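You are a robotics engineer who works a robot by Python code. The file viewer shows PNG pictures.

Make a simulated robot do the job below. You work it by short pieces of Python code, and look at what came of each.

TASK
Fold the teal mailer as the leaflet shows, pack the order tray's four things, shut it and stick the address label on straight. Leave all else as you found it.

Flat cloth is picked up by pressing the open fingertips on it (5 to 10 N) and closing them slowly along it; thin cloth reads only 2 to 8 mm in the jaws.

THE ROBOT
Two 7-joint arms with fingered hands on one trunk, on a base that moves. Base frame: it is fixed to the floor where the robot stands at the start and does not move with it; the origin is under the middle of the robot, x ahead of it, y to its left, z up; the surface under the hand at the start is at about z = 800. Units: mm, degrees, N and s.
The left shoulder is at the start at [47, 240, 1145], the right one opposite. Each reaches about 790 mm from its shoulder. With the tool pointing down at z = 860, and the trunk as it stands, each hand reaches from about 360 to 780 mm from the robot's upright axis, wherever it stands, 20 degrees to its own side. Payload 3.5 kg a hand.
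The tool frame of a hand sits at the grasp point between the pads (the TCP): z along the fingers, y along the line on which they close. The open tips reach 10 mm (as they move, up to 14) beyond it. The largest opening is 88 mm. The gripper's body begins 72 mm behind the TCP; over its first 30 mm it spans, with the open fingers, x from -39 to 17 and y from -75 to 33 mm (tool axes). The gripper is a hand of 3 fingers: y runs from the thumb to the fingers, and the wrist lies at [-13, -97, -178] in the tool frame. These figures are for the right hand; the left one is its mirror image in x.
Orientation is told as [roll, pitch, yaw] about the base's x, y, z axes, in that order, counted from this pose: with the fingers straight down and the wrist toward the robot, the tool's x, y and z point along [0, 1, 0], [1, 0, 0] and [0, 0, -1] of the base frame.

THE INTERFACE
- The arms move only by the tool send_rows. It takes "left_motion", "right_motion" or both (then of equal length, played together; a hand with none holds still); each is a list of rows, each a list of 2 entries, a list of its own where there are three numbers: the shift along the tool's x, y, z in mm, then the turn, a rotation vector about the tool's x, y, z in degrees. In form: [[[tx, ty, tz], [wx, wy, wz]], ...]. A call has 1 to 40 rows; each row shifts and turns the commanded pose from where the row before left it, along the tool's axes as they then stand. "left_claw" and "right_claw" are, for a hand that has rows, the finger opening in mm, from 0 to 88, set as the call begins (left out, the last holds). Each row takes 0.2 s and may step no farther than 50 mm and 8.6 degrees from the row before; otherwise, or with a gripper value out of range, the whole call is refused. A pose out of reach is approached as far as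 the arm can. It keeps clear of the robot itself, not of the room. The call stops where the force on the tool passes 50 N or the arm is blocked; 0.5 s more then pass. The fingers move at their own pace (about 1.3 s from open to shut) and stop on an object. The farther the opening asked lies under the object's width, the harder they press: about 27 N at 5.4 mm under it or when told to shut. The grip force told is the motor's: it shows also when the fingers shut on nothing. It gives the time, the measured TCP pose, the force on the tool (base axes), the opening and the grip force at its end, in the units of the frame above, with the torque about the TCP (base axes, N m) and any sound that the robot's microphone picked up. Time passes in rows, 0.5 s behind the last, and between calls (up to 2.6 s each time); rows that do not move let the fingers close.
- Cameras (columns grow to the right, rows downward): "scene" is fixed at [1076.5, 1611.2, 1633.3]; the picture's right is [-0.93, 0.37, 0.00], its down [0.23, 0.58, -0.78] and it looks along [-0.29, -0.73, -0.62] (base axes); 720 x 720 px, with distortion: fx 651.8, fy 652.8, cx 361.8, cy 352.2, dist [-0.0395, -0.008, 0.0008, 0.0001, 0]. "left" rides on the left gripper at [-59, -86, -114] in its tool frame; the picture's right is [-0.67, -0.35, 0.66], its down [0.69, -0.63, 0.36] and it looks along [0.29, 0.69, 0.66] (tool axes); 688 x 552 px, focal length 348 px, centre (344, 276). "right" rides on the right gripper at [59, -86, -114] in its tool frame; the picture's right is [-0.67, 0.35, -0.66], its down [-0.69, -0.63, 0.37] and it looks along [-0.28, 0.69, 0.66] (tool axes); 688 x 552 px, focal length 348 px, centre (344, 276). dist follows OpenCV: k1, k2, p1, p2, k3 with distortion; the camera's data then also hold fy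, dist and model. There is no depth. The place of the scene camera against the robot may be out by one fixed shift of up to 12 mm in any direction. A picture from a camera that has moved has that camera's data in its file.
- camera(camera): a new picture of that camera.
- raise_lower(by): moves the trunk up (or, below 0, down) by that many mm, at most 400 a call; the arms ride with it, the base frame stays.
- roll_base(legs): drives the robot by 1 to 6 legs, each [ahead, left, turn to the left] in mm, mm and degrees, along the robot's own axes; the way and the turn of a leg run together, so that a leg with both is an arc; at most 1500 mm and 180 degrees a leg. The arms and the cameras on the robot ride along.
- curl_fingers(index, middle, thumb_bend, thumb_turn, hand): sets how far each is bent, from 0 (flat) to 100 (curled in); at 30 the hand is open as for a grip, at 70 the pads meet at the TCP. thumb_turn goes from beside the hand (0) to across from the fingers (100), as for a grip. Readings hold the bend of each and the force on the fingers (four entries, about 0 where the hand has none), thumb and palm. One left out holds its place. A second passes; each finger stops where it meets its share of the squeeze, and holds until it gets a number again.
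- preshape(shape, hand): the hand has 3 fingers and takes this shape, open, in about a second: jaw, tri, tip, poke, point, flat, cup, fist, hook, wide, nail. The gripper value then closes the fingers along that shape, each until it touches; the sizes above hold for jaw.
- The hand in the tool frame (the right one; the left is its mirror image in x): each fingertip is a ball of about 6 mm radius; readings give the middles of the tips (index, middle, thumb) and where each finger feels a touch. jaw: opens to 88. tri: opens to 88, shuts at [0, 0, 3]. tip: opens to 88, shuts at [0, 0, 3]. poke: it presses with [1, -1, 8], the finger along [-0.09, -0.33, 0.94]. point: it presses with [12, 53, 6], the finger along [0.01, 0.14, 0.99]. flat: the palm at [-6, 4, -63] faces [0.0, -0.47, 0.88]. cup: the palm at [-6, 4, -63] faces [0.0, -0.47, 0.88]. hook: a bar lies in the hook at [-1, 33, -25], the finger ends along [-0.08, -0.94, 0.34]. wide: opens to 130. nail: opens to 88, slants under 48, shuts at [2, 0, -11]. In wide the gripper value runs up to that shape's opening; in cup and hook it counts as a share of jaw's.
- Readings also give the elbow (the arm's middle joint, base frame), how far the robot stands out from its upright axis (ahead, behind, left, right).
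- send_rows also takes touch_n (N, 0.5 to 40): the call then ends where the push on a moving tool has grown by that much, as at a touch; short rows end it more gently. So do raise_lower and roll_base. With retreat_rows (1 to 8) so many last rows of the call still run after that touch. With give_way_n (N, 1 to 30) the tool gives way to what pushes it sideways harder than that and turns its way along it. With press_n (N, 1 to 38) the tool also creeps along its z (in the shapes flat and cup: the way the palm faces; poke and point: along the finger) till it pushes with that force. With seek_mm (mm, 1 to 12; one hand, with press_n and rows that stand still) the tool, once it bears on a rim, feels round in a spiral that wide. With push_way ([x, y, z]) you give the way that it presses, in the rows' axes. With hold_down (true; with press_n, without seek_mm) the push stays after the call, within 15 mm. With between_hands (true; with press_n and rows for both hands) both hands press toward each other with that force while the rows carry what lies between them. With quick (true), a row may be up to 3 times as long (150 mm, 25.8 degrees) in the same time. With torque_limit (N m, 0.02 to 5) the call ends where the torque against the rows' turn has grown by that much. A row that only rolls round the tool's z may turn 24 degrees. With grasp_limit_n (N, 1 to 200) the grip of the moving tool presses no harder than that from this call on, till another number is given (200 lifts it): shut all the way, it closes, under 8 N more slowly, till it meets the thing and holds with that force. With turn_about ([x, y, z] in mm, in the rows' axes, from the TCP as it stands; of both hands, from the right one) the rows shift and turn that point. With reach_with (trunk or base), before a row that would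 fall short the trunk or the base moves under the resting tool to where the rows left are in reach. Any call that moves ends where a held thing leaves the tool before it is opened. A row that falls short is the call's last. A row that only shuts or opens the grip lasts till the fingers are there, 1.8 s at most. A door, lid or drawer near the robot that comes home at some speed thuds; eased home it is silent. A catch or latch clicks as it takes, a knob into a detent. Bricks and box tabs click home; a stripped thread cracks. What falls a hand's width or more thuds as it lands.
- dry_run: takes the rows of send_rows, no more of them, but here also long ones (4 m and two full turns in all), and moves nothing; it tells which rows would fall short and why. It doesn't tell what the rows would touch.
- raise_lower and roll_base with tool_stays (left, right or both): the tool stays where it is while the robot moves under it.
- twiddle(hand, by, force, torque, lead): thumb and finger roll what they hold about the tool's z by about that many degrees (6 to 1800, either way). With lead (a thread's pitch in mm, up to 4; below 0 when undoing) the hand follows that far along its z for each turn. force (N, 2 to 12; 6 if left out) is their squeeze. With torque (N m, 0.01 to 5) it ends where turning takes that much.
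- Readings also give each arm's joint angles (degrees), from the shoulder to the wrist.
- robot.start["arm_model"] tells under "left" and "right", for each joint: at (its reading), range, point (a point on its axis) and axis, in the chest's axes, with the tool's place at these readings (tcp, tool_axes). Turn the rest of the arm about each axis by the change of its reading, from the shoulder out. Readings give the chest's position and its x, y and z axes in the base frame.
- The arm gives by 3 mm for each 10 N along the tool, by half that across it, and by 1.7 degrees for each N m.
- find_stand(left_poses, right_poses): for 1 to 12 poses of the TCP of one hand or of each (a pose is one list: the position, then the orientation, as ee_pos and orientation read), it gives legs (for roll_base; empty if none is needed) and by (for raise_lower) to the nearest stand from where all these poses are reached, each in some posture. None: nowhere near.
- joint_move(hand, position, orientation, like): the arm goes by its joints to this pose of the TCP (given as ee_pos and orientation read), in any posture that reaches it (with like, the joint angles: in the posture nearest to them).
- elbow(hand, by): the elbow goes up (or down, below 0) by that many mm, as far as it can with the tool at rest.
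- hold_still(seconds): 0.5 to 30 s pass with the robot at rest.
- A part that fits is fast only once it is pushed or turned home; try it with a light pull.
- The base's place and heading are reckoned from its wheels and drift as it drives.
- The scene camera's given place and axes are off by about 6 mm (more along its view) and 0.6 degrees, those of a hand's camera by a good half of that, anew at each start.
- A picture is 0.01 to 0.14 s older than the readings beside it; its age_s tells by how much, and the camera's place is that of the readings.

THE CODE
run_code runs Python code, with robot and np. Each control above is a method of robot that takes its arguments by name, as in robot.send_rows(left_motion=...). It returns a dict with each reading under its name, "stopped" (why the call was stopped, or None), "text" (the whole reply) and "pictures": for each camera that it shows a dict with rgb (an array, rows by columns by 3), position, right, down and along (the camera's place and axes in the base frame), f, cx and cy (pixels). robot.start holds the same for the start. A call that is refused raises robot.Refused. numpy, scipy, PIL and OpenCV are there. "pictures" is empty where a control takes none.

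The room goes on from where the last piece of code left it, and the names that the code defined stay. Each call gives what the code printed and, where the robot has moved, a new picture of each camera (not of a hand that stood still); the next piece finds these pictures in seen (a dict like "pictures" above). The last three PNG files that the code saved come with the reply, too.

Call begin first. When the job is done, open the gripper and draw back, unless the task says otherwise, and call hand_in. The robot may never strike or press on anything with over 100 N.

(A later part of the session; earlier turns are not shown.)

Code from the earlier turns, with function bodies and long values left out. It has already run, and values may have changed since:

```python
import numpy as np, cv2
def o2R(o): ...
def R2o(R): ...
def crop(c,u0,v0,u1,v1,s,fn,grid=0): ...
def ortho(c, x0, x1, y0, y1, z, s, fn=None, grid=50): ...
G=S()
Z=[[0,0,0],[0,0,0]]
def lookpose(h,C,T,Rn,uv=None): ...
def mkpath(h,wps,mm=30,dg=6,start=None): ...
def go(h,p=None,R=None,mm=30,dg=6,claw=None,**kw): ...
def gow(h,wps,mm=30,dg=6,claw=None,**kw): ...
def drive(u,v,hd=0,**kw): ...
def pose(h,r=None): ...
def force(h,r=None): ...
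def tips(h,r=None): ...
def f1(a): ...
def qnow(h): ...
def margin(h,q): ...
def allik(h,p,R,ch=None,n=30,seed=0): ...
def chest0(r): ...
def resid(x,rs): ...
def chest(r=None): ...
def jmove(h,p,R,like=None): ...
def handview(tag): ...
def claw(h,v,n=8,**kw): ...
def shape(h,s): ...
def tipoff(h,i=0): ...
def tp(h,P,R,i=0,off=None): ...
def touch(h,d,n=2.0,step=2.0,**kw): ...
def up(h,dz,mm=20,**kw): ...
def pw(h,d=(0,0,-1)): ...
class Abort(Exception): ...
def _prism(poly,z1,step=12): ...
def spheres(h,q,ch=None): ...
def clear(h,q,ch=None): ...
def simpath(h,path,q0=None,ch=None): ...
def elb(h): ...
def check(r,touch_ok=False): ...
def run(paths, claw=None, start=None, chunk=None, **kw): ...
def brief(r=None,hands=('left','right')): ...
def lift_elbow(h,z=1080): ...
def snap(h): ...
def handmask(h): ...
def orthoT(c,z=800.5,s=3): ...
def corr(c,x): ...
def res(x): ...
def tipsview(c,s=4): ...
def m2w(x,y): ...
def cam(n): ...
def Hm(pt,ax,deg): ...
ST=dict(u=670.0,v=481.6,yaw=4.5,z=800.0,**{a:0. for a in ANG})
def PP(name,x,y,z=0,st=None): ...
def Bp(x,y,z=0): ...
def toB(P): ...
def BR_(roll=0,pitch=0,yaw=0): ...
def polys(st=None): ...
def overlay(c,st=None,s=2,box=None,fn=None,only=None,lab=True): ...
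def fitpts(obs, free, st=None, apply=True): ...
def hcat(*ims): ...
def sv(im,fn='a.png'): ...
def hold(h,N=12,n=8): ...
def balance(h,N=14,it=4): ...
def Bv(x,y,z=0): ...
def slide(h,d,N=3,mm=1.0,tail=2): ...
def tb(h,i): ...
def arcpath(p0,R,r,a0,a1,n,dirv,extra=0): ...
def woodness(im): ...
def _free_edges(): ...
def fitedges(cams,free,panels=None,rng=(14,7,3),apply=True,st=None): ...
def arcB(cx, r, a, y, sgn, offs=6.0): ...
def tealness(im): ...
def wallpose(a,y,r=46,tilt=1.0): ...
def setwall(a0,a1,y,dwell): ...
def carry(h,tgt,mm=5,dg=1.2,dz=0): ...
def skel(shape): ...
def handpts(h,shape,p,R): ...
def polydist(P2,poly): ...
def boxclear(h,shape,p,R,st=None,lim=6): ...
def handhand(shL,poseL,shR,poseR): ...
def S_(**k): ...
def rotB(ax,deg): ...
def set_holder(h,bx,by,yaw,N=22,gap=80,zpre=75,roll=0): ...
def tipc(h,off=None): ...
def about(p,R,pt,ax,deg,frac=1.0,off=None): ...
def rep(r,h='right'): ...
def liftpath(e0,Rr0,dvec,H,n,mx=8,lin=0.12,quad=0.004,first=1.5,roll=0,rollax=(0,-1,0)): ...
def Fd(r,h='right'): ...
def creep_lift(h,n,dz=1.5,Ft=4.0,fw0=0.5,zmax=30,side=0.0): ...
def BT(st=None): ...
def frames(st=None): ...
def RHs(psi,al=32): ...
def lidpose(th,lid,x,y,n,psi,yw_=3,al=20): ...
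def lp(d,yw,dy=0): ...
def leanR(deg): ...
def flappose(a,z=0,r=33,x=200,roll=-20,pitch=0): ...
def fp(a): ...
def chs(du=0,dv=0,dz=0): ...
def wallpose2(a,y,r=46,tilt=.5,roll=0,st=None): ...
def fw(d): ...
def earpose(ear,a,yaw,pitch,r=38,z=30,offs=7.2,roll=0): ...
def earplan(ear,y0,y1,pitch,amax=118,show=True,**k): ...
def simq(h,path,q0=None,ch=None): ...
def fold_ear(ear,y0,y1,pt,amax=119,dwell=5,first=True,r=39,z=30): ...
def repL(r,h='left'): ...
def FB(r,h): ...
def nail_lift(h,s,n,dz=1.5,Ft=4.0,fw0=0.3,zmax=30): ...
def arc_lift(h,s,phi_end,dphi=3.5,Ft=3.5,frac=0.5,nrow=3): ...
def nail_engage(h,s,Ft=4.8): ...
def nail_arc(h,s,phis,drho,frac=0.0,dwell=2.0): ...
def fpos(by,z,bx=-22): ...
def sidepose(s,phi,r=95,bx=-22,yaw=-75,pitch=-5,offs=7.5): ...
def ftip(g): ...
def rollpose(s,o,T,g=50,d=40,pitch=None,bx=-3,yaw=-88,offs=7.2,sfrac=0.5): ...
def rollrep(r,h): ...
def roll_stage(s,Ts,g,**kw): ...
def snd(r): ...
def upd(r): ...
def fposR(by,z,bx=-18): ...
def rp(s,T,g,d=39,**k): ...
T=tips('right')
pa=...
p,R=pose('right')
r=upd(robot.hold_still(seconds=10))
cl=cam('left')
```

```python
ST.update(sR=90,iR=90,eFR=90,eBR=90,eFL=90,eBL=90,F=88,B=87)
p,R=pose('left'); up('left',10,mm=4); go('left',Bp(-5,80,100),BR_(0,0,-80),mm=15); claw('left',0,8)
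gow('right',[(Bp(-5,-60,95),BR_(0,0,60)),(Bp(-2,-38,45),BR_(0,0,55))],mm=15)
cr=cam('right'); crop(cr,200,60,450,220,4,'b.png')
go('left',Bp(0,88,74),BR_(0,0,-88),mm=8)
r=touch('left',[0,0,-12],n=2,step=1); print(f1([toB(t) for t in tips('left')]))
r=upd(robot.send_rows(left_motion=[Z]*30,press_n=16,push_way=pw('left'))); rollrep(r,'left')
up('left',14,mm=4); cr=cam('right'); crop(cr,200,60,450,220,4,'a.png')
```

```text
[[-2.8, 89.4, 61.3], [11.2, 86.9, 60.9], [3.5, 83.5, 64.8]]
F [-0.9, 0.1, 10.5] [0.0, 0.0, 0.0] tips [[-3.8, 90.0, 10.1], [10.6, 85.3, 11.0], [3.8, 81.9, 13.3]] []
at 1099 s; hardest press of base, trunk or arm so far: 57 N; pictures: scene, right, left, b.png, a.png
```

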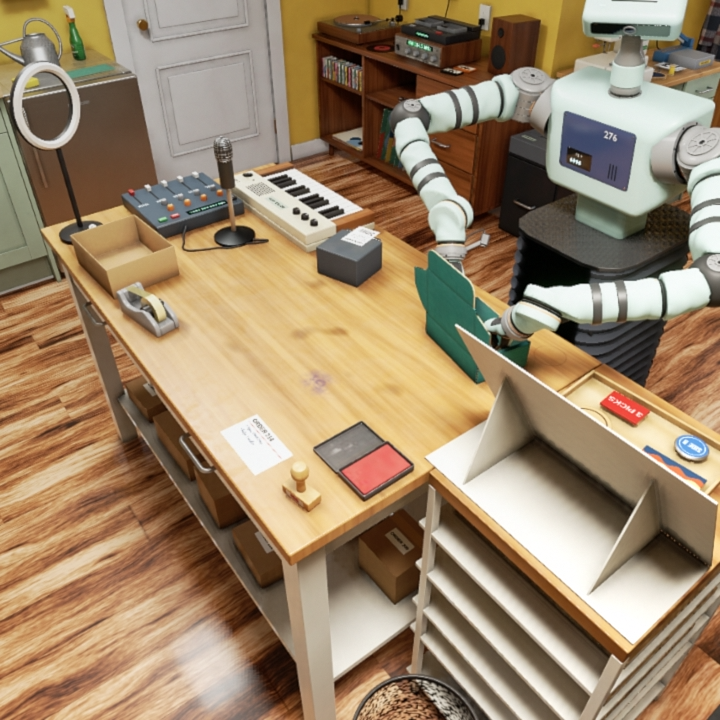

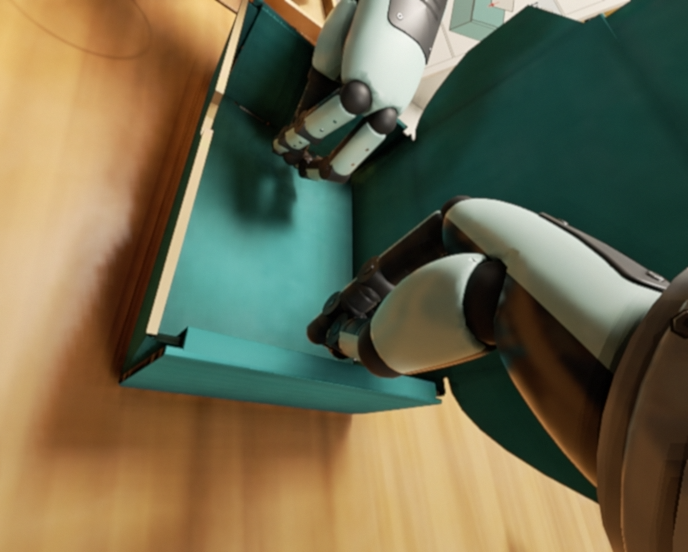

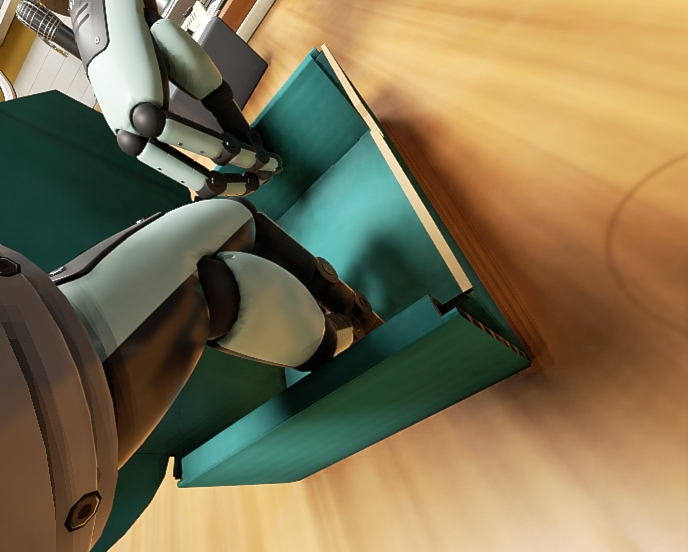

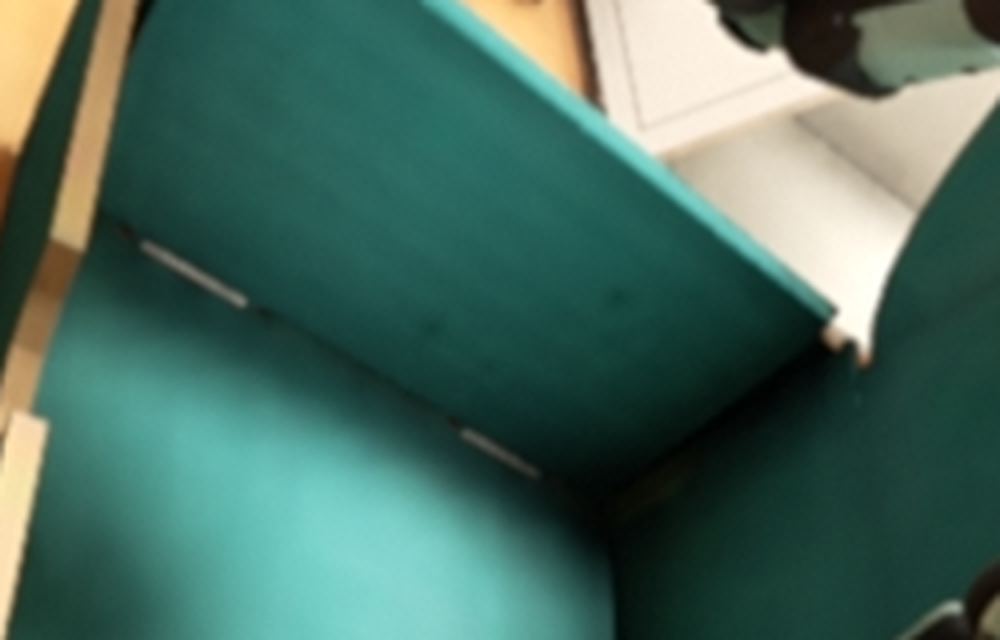

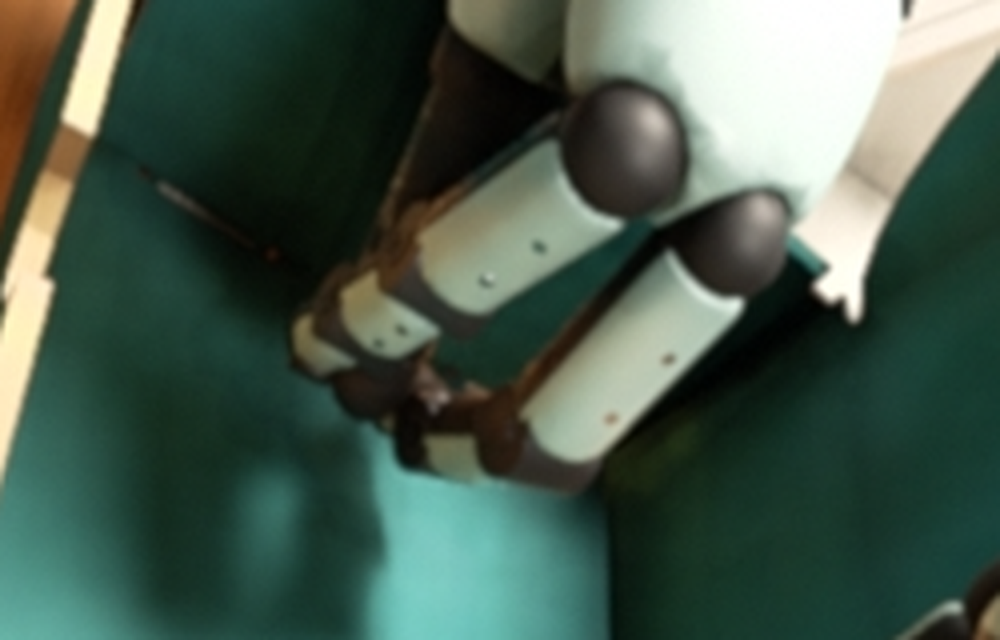

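```python
p,R=pose('left'); go('left',p+Bv(0,-4,75),R,mm=10); up('right',40)
cl,cr=cam('left'),cam('right'); ST.update(v=ST['v']+28,yaw=-4)
sv(hcat(overlay(cl,s=1.4),overlay(cr,s=1.4)),'a.png')
```

```text
at 1102 s; hardest press of base, trunk or arm so far: 57 N; pictures: scene, right, left, a.png
```

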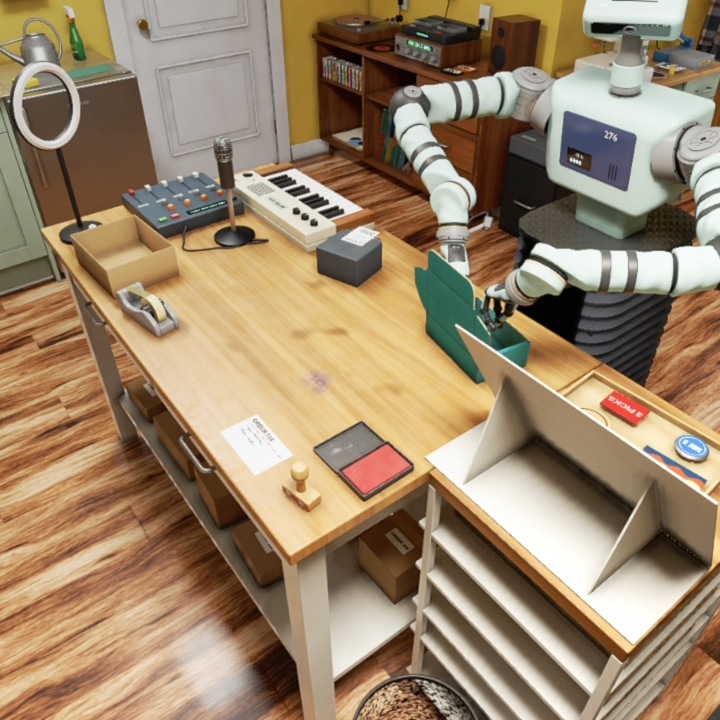

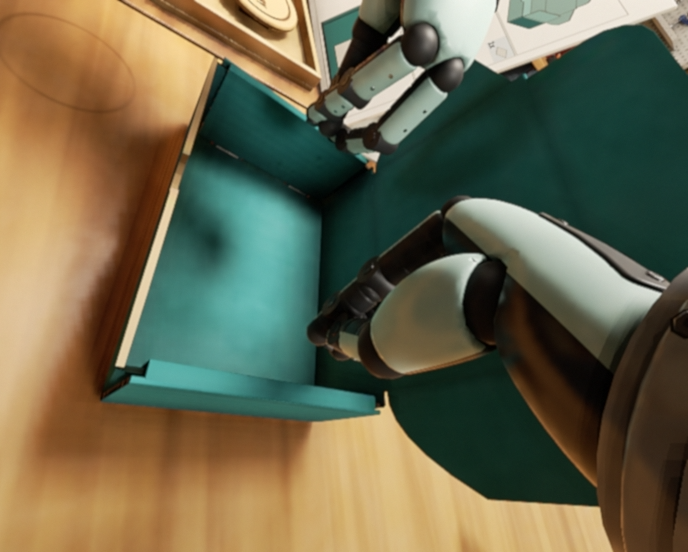

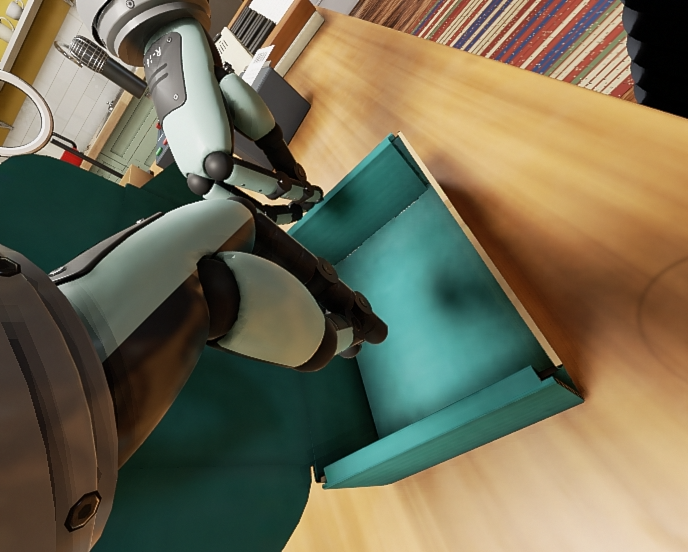

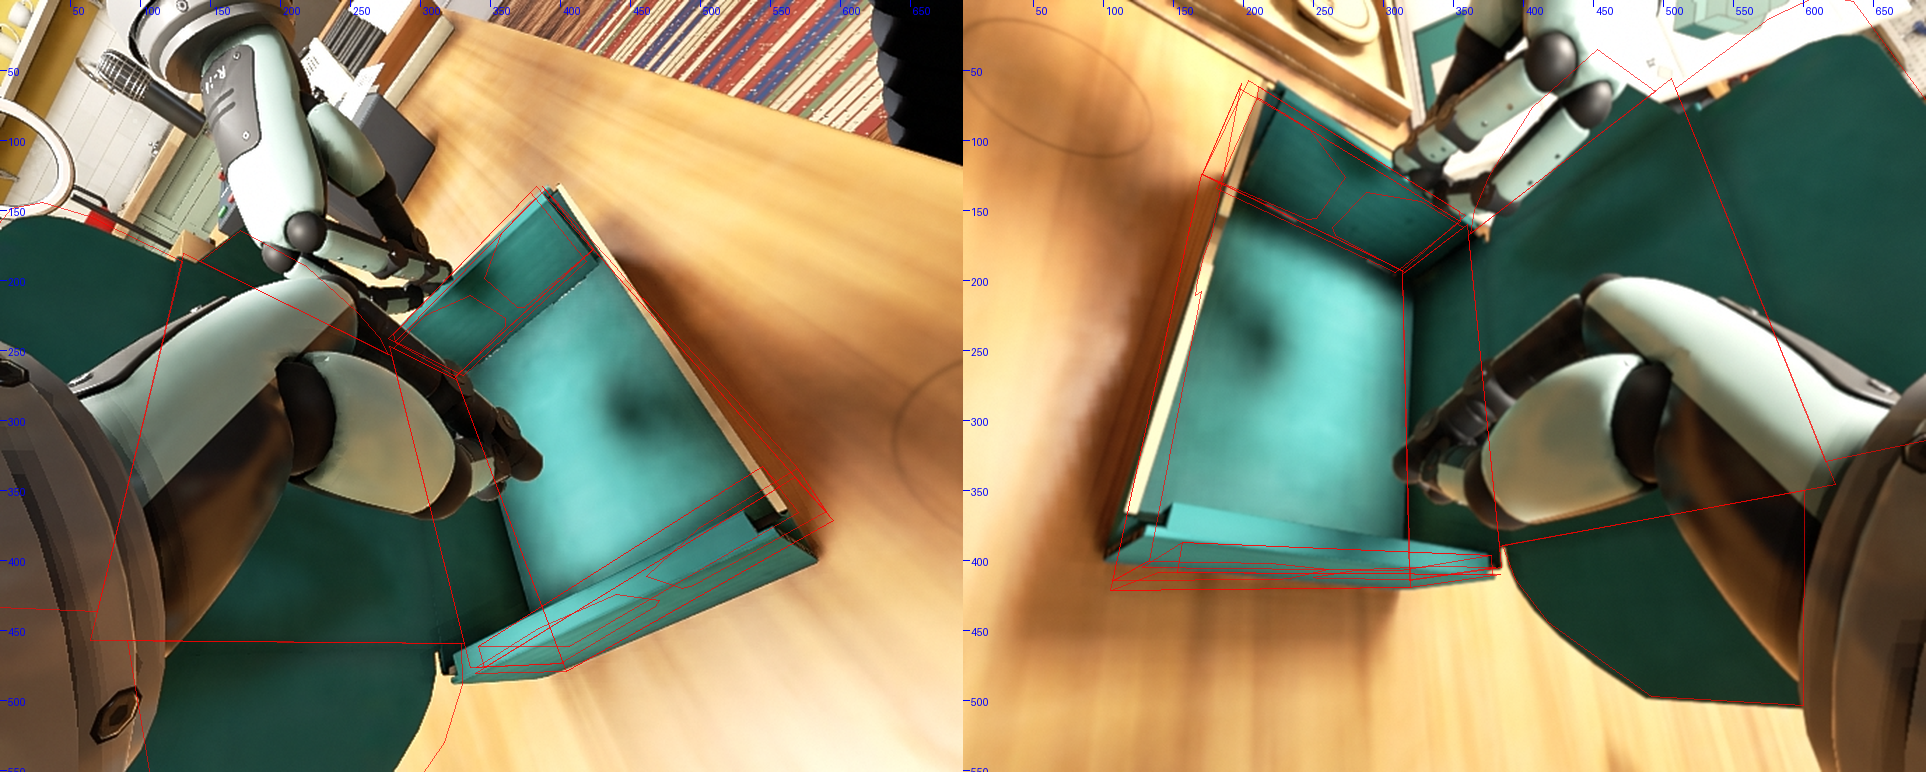

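```python
fitpts([(cl,'F',-118.4,-91.2,399,133),(cl,'F',-118.4,91.2,558,365),(cl,'base',-60.3,95,583,401),(cl,'oL',60.3,154,323,487),(cl,'base',60.3,95,388,484),(cr,'F',-118.4,91.2,219,61),(cr,'F',-118.4,-91.2,120,365),(cr,'base',-60.3,-95,102,400),(cr,'oR',60.3,-154,378,413),(cr,'base',59.3,86,321,203),(cr,'dR',170.7,-132.3,487,498)],['u','v','yaw','F','B'])
set_holder('right',-2,-30,55,N=14,gap=60,zpre=80)
cl,cr=cam('left'),cam('right'); crop(cr,200,60,450,220,4,'b.png')
go('left',Bp(0,91,76),BR_(0,0,-88),mm=8)
r=touch('left',[0,0,-12],n=2,step=1); print(f1([toB(t) for t in tips('left')]))
cl=cam('left'); overlay(cl,s=2,box=(200,200,650,552),fn='a.png');
```

```text
{'u': 631.7, 'v': 560.3, 'yaw': -8.9, 'F': 86.1, 'B': 84.9} res [-0.8  0.   2.4  3.1  3.   2.4 -2.4  0.5  1.   2.5 -1.5 -0.9  1.1  4.1
 -1.9  1.5  1.6 -1.5  1.7  2.1  0.5  4. ]
thD-base:2i midD-base:2i idxD-base:3i thD-table:4
0.6633587786259543 [0.1, 3.6, 0.0, 0.0, 9.4, 0.0]
t=1111.5
 R p=[626.4, 529.5, 812.8] o=[0.1, -0.6, 46.5] F=[0.5, -0.0, 11.9] gap=62.9 ff=[0.1, 3.6, 9.4, 0.0] tips=[[646.9, 556.9, 809.2], [656.2, 548.7, 810.8], [600.3, 502.3, 809.0]] elb=[ 483.  200. 1105.]
 left_mean force: [0.03, -0.09, -0.16]
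 right_mean force: [0.38, -0.06, 14.1]
 right_still pressing with: 14
 right_touch: [None, [-7.9, 35.7, 9.7], [3.2, -42.3, 9.2]]
t=1112.4 STOP stopped in row 3 (right hand): the held thing left the tool; the commanded pose is now the meas
 L p=[632.7, 618.1, 889.3] o=[-0.1, 0.1, -90.7] F=[-0.6, -0.7, 1.0] gap=0.0 ff=[0.0, 0.1, 0.1, 0.1] tips=[[628.0, 621.1, 887.2], [642.7, 616.9, 886.8], [634.8, 613.8, 891.1]] elb=[ 423.  895. 1097.]
 R p=[627.5, 530.9, 811.7] o=[0.1, -0.5, 46.3] F=[1.7, 1.1, 12.4] gap=60.9 ff=[0.0, 4.2, 7.0, 0.0] tips=[[651.1, 562.8, 808.9], [657.4, 550.1, 809.7], [602.4, 503.8, 809.0]] elb=[ 483.  198. 1107.]
 right_still pressing with: 14
 right_touch: [None, [-8.6, 35.2, 9.9], [3.2, -41.0, 9.7]]
Traceback (most recent call last):
  File "code155", line 4, in <module>
    go('left',Bp(0,91,76),BR_(0,0,-88),mm=8)
    ~~^^^^^^^^^^^^^^^^^^^^^^^^^^^^^^^^^^^^^^
Abort: stopped in row 3 (right hand): the held thing left the tool; the commanded pose is now the measured one
at 1112 s; hardest press of base, trunk or arm so far: 57 N; pictures: scene, right, left, b.png
```

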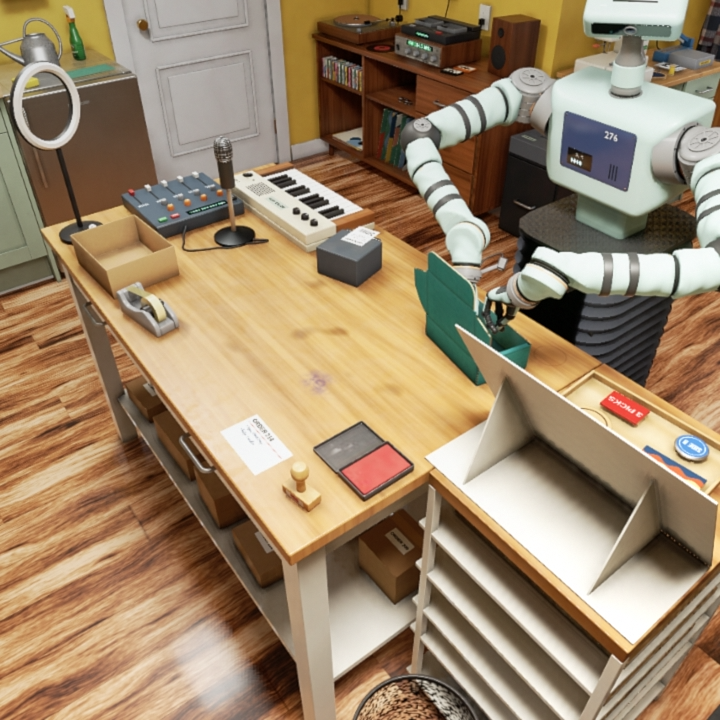

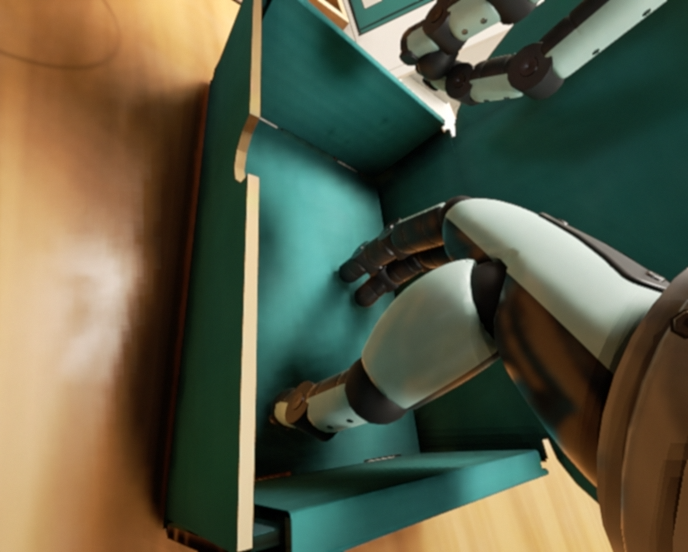

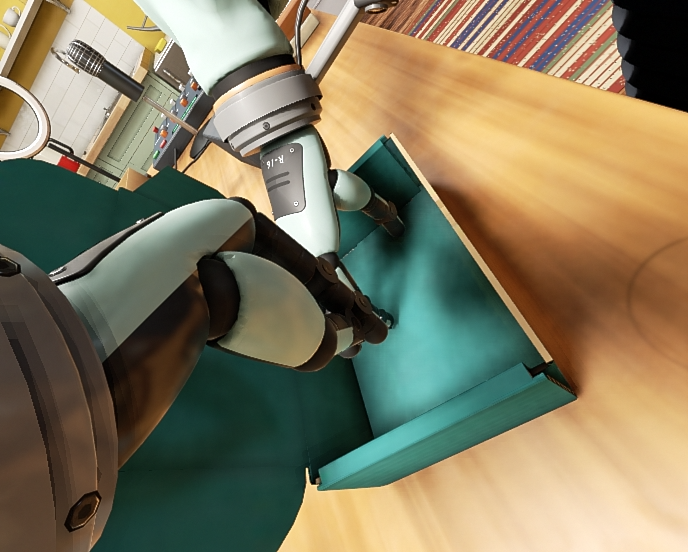

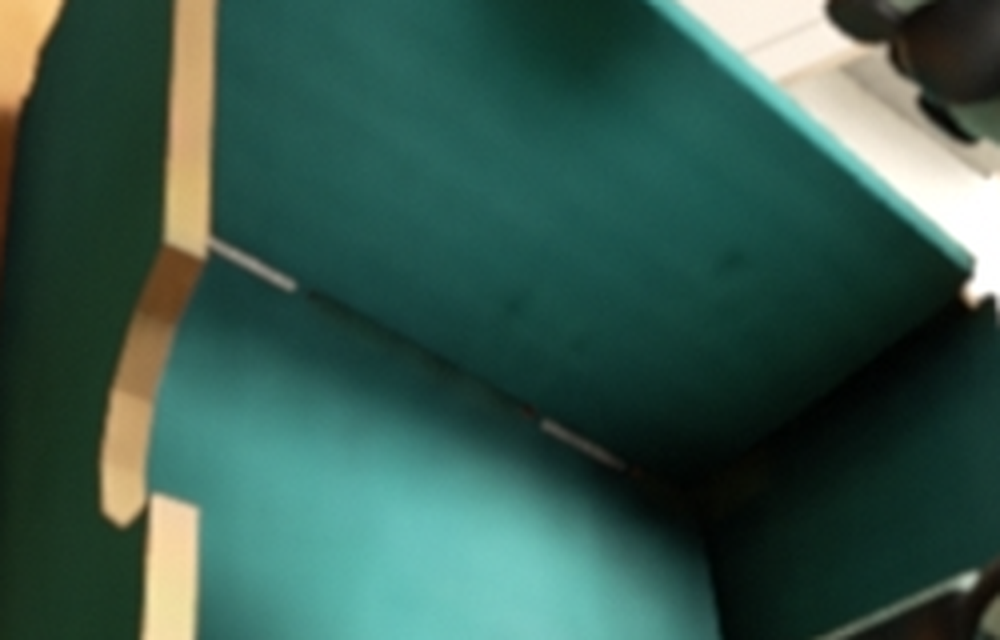

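```python
go('left',Bp(0,91,78),BR_(0,0,-80),mm=8)
r=touch('left',[0,0,-14],n=2,step=1); print(f1([toB(t) for t in tips('left')]))
cl=cam('left'); cr=cam('right'); sv(hcat(overlay(cl,s=2,box=(200,200,650,552)),overlay(cr,s=3,box=(230,0,480,200))),'a.png');
```

```text
[[-6.4, 92.1, 69.7], [9.1, 90.6, 70.4], [2.2, 86.1, 72.3]]
at 1117 s; hardest press of base, trunk or arm so far: 57 N; pictures: scene, left, a.png
```

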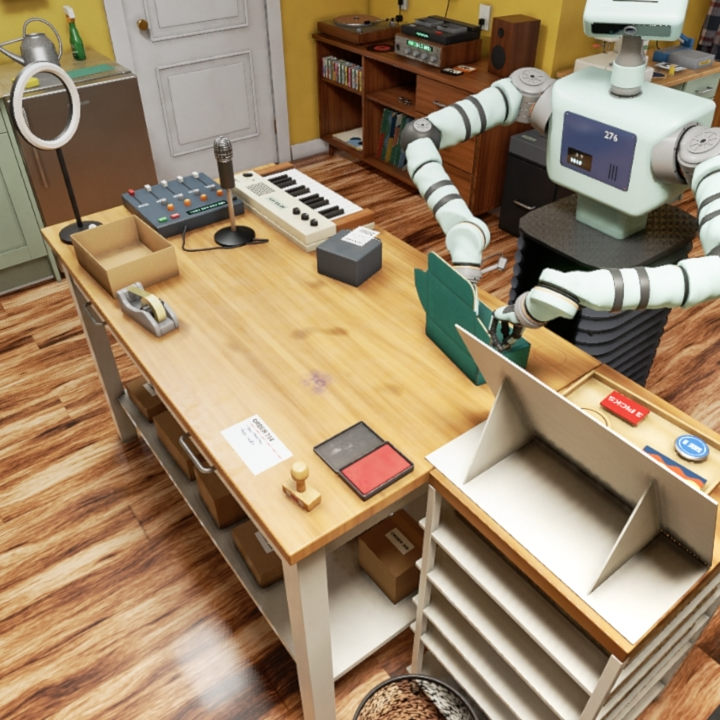

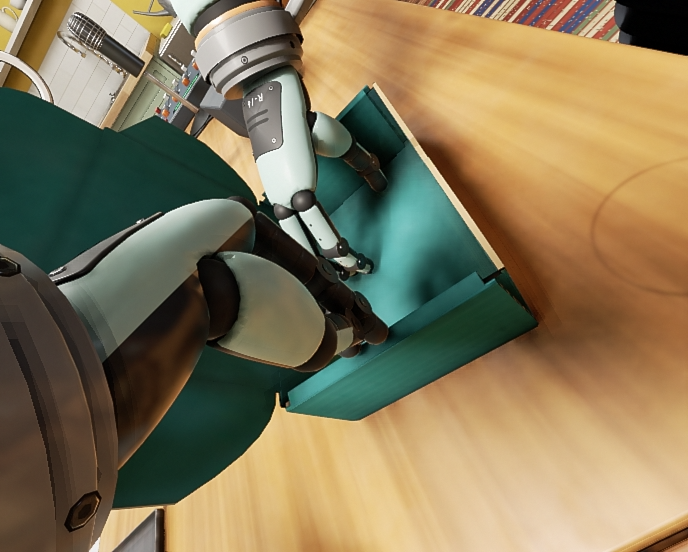

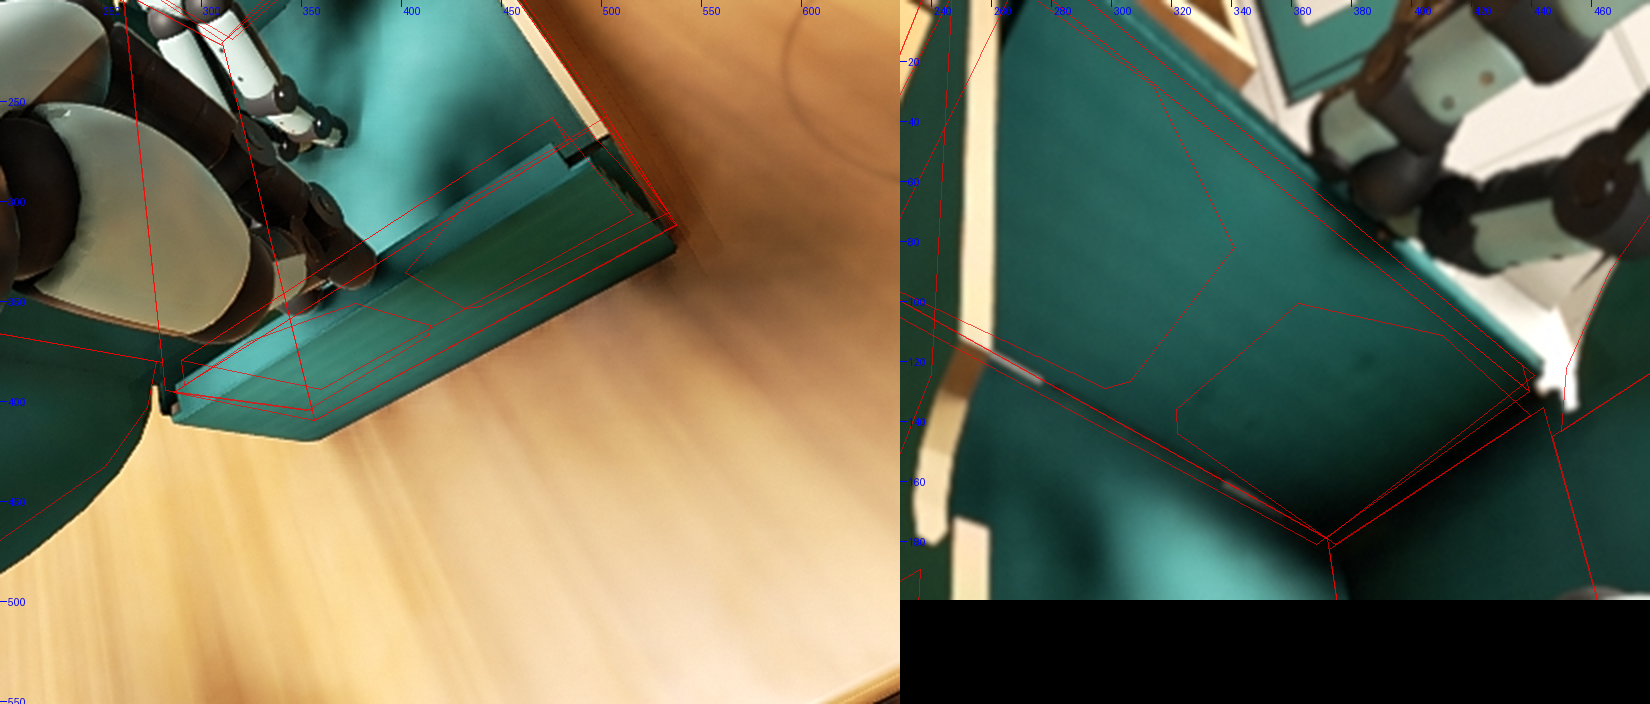

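```python
p,R=pose('left'); gow('left',[(p+[0,0,3],R),(p+Bv(0,2,3),R)],mm=3); ST.update(u=ST['u']+0.6,v=ST['v']+4)
r=touch('left',[0,0,-11],n=14,step=1); print(f1([toB(t) for t in tips('left')]),f1(force('left')))
r=upd(robot.hold_still(seconds=4)); rollrep(r,'left')
cr=cam('right'); crop(cr,200,60,450,220,4,'b.png')
up('left',14,mm=4); cr=cam('right'); crop(cr,200,60,450,220,4,'a.png')
```

```text
[[-5.0, 89.5, 68.2], [10.9, 87.7, 67.7], [3.6, 83.5, 70.8]] [0.2, 0.8, 1.6]
F [0.3, 0.6, 1.3] [0.0, 0.0, 0.0] tips [[-5.3, 89.1, 68.2], [10.7, 87.4, 67.7], [3.3, 83.1, 70.8]] []
at 1126 s; hardest press of base, trunk or arm so far: 57 N; pictures: scene, left, b.png, a.png
```

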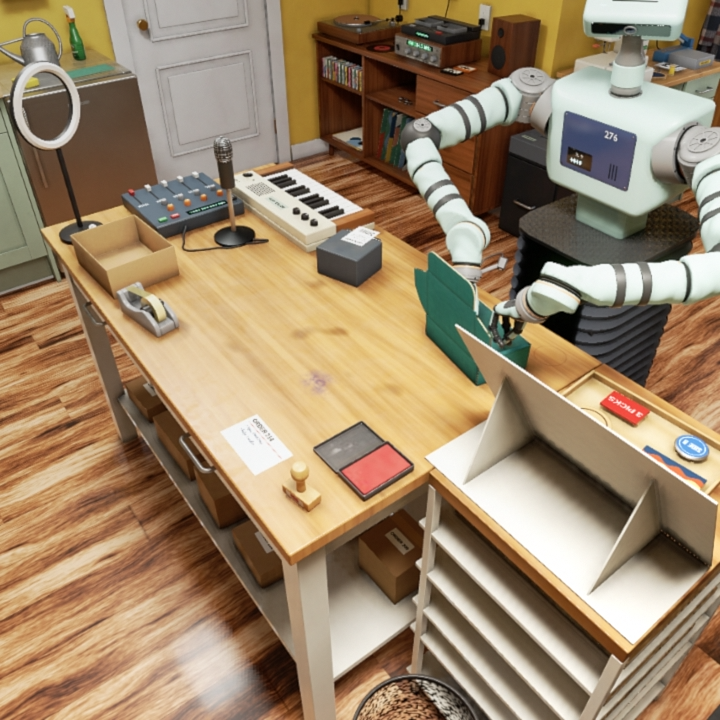

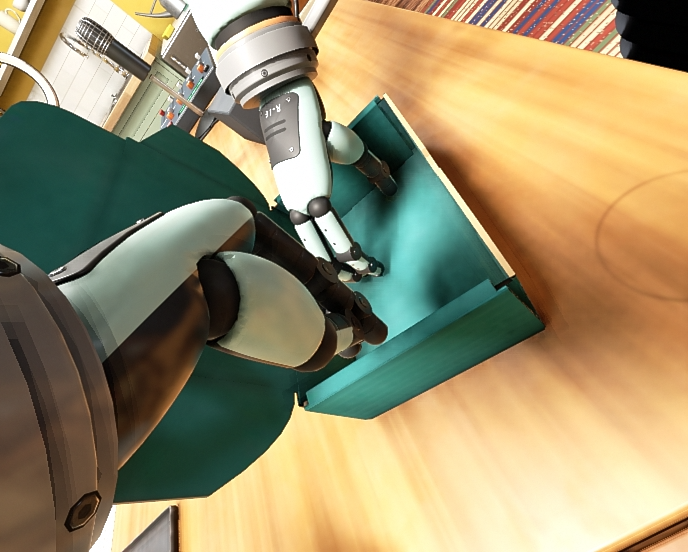

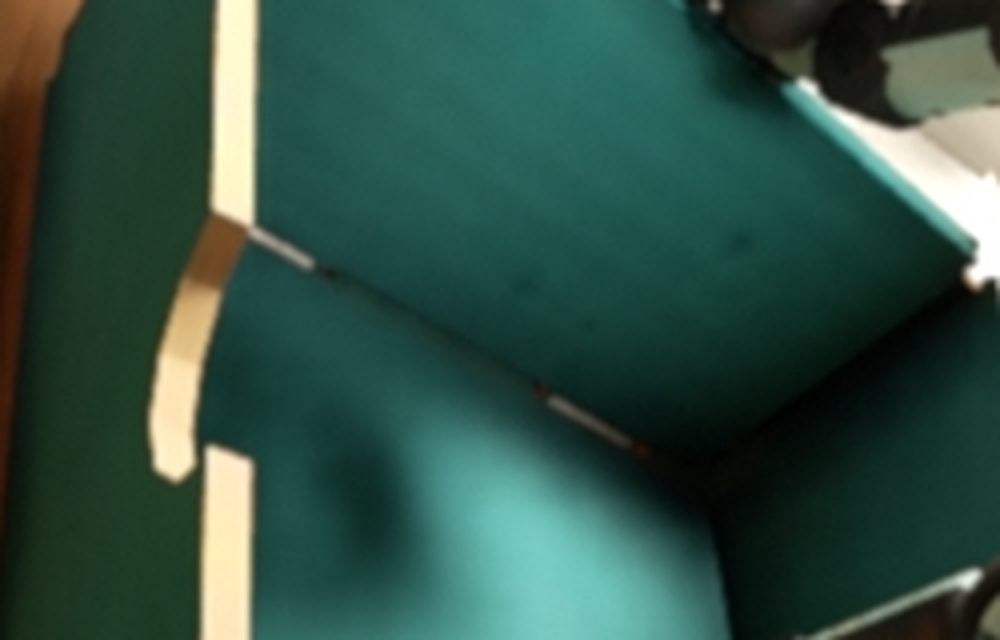

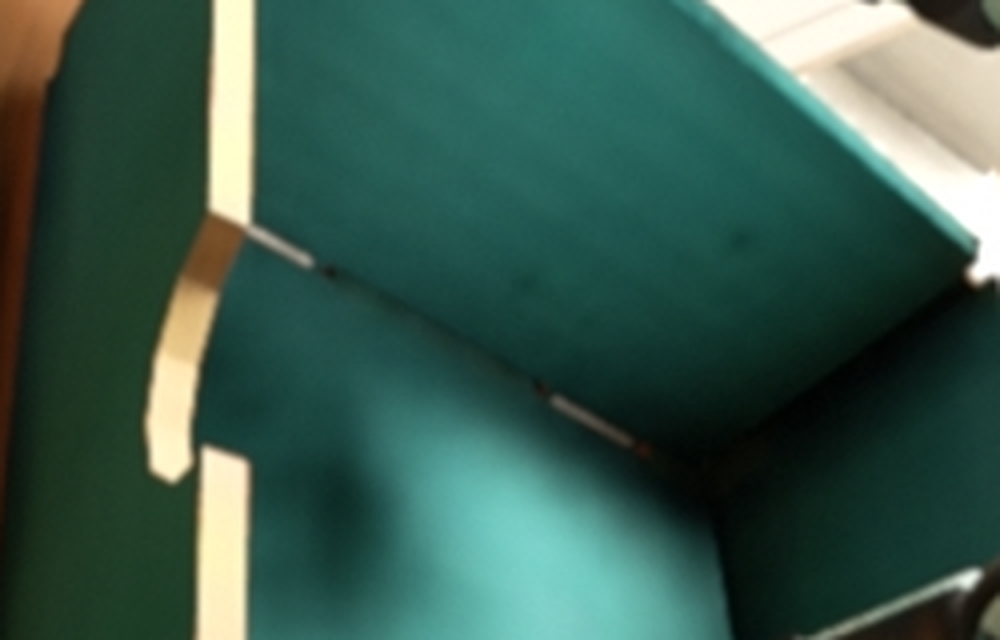

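```python
p,R=pose('left'); go('left',p+Bv(0,1,-6),R,mm=4)
r=touch('left',[0,0,-11],n=2,step=1); print(f1([toB(t) for t in tips('left')]))
for N in (8,14,18,22):
    r=upd(robot.send_rows(left_motion=[Z]*7,press_n=N,push_way=pw('left'))); rollrep(r,'left')
    if toB(tips('left')[0])[2]<63: break
cr=cam('right'); crop(cr,200,60,450,220,4,'b.png')
```

```text
[[-5.6, 91.0, 68.4], [10.3, 90.5, 68.7], [3.0, 85.0, 71.0]]
F [-0.2, 0.3, 6.5] [0.0, 0.0, 0.1] tips [[-5.3, 91.2, 67.5], [10.3, 90.3, 68.4], [3.1, 84.8, 70.7]] []
F [-1.7, -0.3, 12.9] [0.0, 0.1, 0.0] tips [[-5.3, 90.1, 67.4], [10.4, 89.2, 68.3], [3.2, 83.7, 70.6]] []
F [-1.8, -0.3, 17.5] [0.0, 0.1, 0.0] tips [[-4.9, 90.1, 66.6], [9.4, 87.8, 67.3], [2.2, 82.3, 69.6]] []
F [-1.7, -0.6, 21.1] [0.0, 0.0, 0.0] tips [[-3.9, 91.0, 67.5], [10.0, 88.5, 67.4], [3.6, 83.3, 69.3]] []
at 1136 s; hardest press of base, trunk or arm so far: 57 N; pictures: scene, left, b.png
```

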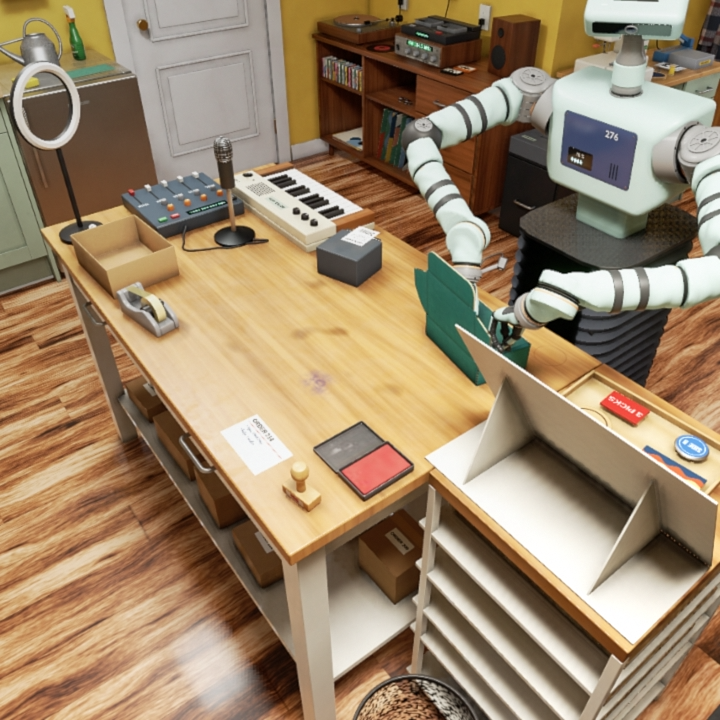

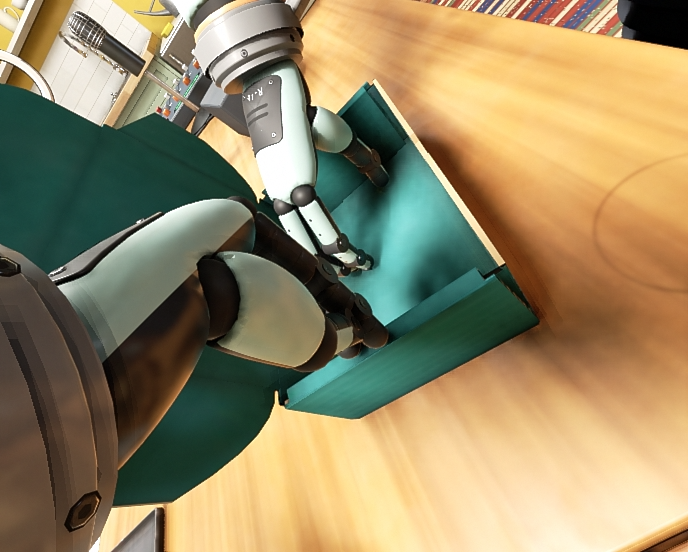

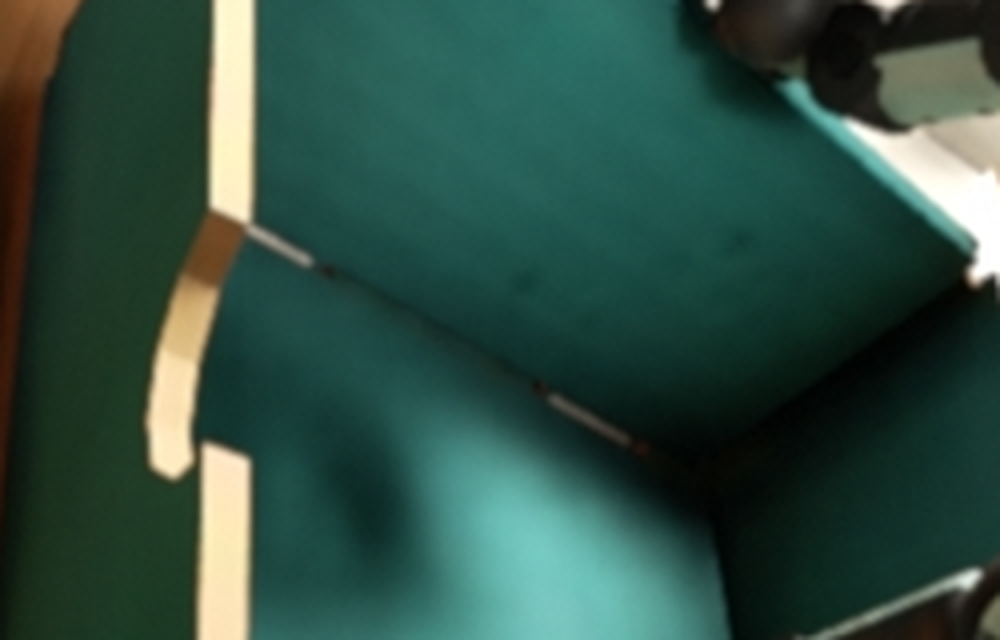

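```python
up('left',15,mm=5); p,R=pose('left'); go('left',p+Bv(-30,10,50),BR_(0,0,-55),mm=20)
p,R=pose('right'); up('right',10,mm=4); gow('right',[(p+Bv(-5,0,90),R),(np.array([540,380,980.]),o2R([0,0,30]))],mm=25)
shape('left','jaw'); claw('left',88,2)
pl,Rl=lookpose('left',[500,860,1090],[600,925,805],o2R([0,0,-25]),uv=(490,250))
print(f1(pl),f1(R2o(Rl)),simq('left',mkpath('left',[(pl,Rl)],15,4)))
```

```text
[573.1, 945.9, 984.5] [21.4, 17.6, -10.2] {'clear': (179, 'palm', 'tray'), 'err': 0.0, 'margin': 29, 'elbow_z': 1140, 'q': array([ 68., 102., -65., 111.,  98., -76.,  35.]), 'min|q6|': 57, 'maxstep': 3}
at 1146 s; hardest press of base, trunk or arm so far: 57 N; pictures: scene, right, left
```

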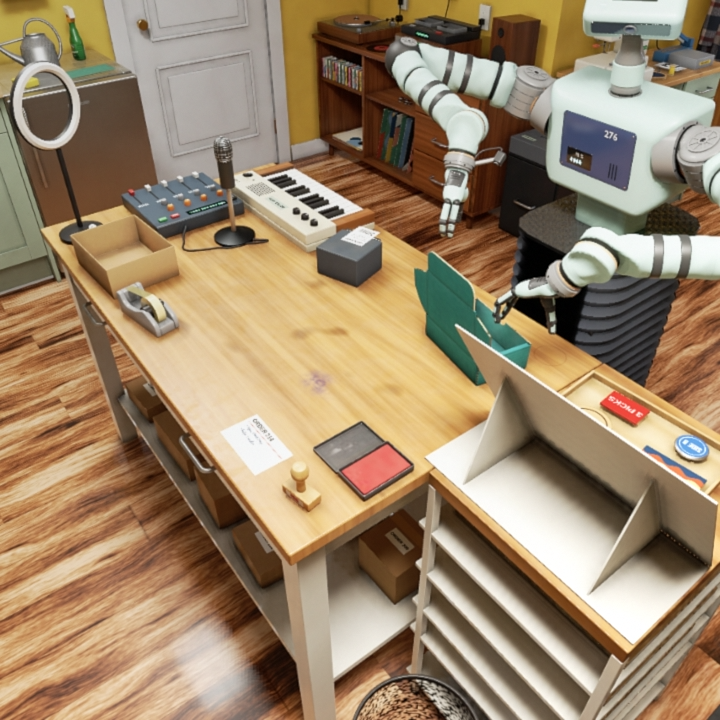

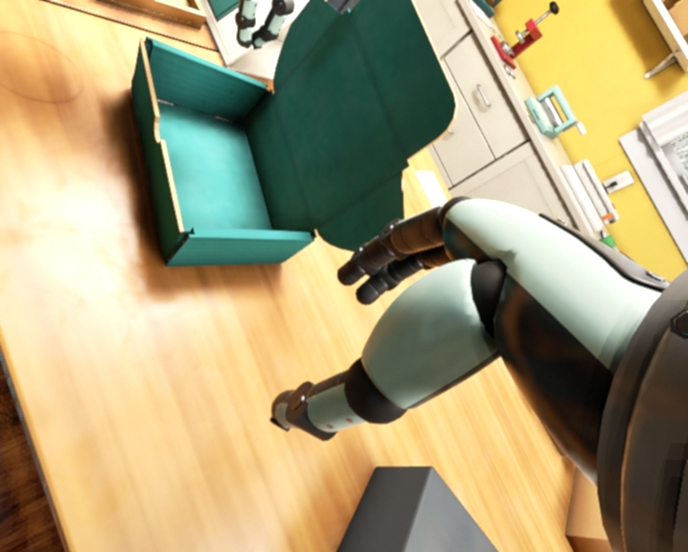

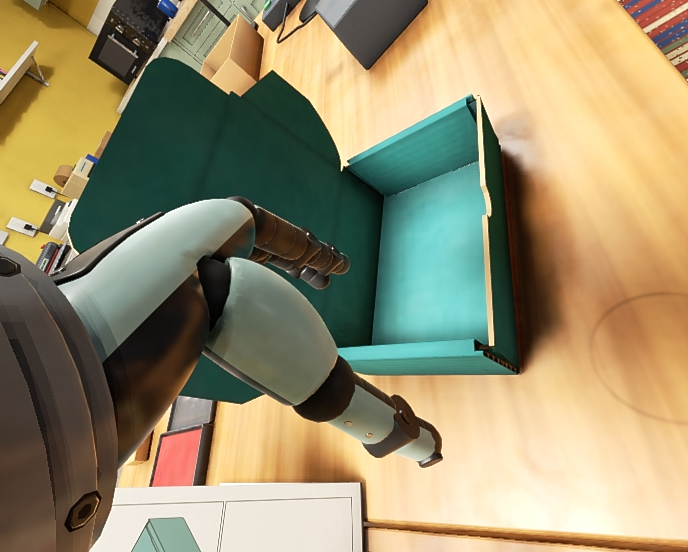

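```python
cl,cr=cam('left'),cam('right')
fitpts([(cl,'F',-118.4,-91.2,477,97),(cl,'F',-118.4,91.2,492,344),(cl,'base',-60.3,95,519,374),(cl,'base',59.3,-86,385,197),(cl,'B',117.5,-90.8,346,166),(cl,'dR',209.5,-132.3,273,70),(cr,'F',-118.4,91.2,142,41),(cr,'F',-118.4,-91.2,181,231),(cr,'base',-60.3,-95,166,265),(cr,'base',60.3,-95,279,263),(cr,'lid',232.5,-82.7,409,165)],['u','v','yaw','F','B','lid'])
drive(115,610)
pl,Rl=lookpose('left',[500,860,1060],[600,925,805],o2R([0,0,-25]),uv=(490,250))
print(simq('left',mkpath('left',[(pl,Rl)],15,4)))
go('left',pl,Rl,mm=25); T1=cam('left')
pl,Rl=lookpose('left',[590,920,1080],[600,925,805],o2R([0,0,-40]),uv=(500,260)); print(f1(pl),f1(R2o(Rl)),simq('left',mkpath('left',[(pl,Rl)],15,4)))
ortho(T1,470,760,740,1110,815,3,'a.png',grid=20);
```

```text
{'u': 633.9, 'v': 565.6, 'yaw': -8.8, 'F': 86.6, 'B': 87.0, 'lid': -3.8} res [ 1.2 -2.9 -0.3  2.6  2.   1.5 -1.8  1.4 -0.8 -1.5 -2.2 -2.   0.8 -2.5
  2.   1.1 -0.8  1.5  3.6  0.1 -0.8  2.1]
base [ 1.19805151e+02  6.04882779e+02 -3.00000000e-01] None
{'clear': (165, 'palm', 'tray'), 'err': 0.0, 'margin': 21, 'elbow_z': 1139, 'q': array([ 77.,  87., -72., 123.,  91., -93.,  69.]), 'min|q6|': 57, 'maxstep': 6}
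[649.3, 963.5, 944.2] [5.4, 30.1, -37.3] {'clear': (142, 'palm', 'leaflet'), 'err': 0.0, 'margin': 25, 'elbow_z': 1171, 'q': array([ 77.,  73., -69.,  85., 117., -92.,  17.]), 'min|q6|': 87, 'maxstep': 7}
at 1155 s; hardest press of base, trunk or arm so far: 57 N; pictures: scene, right, left, a.png
```

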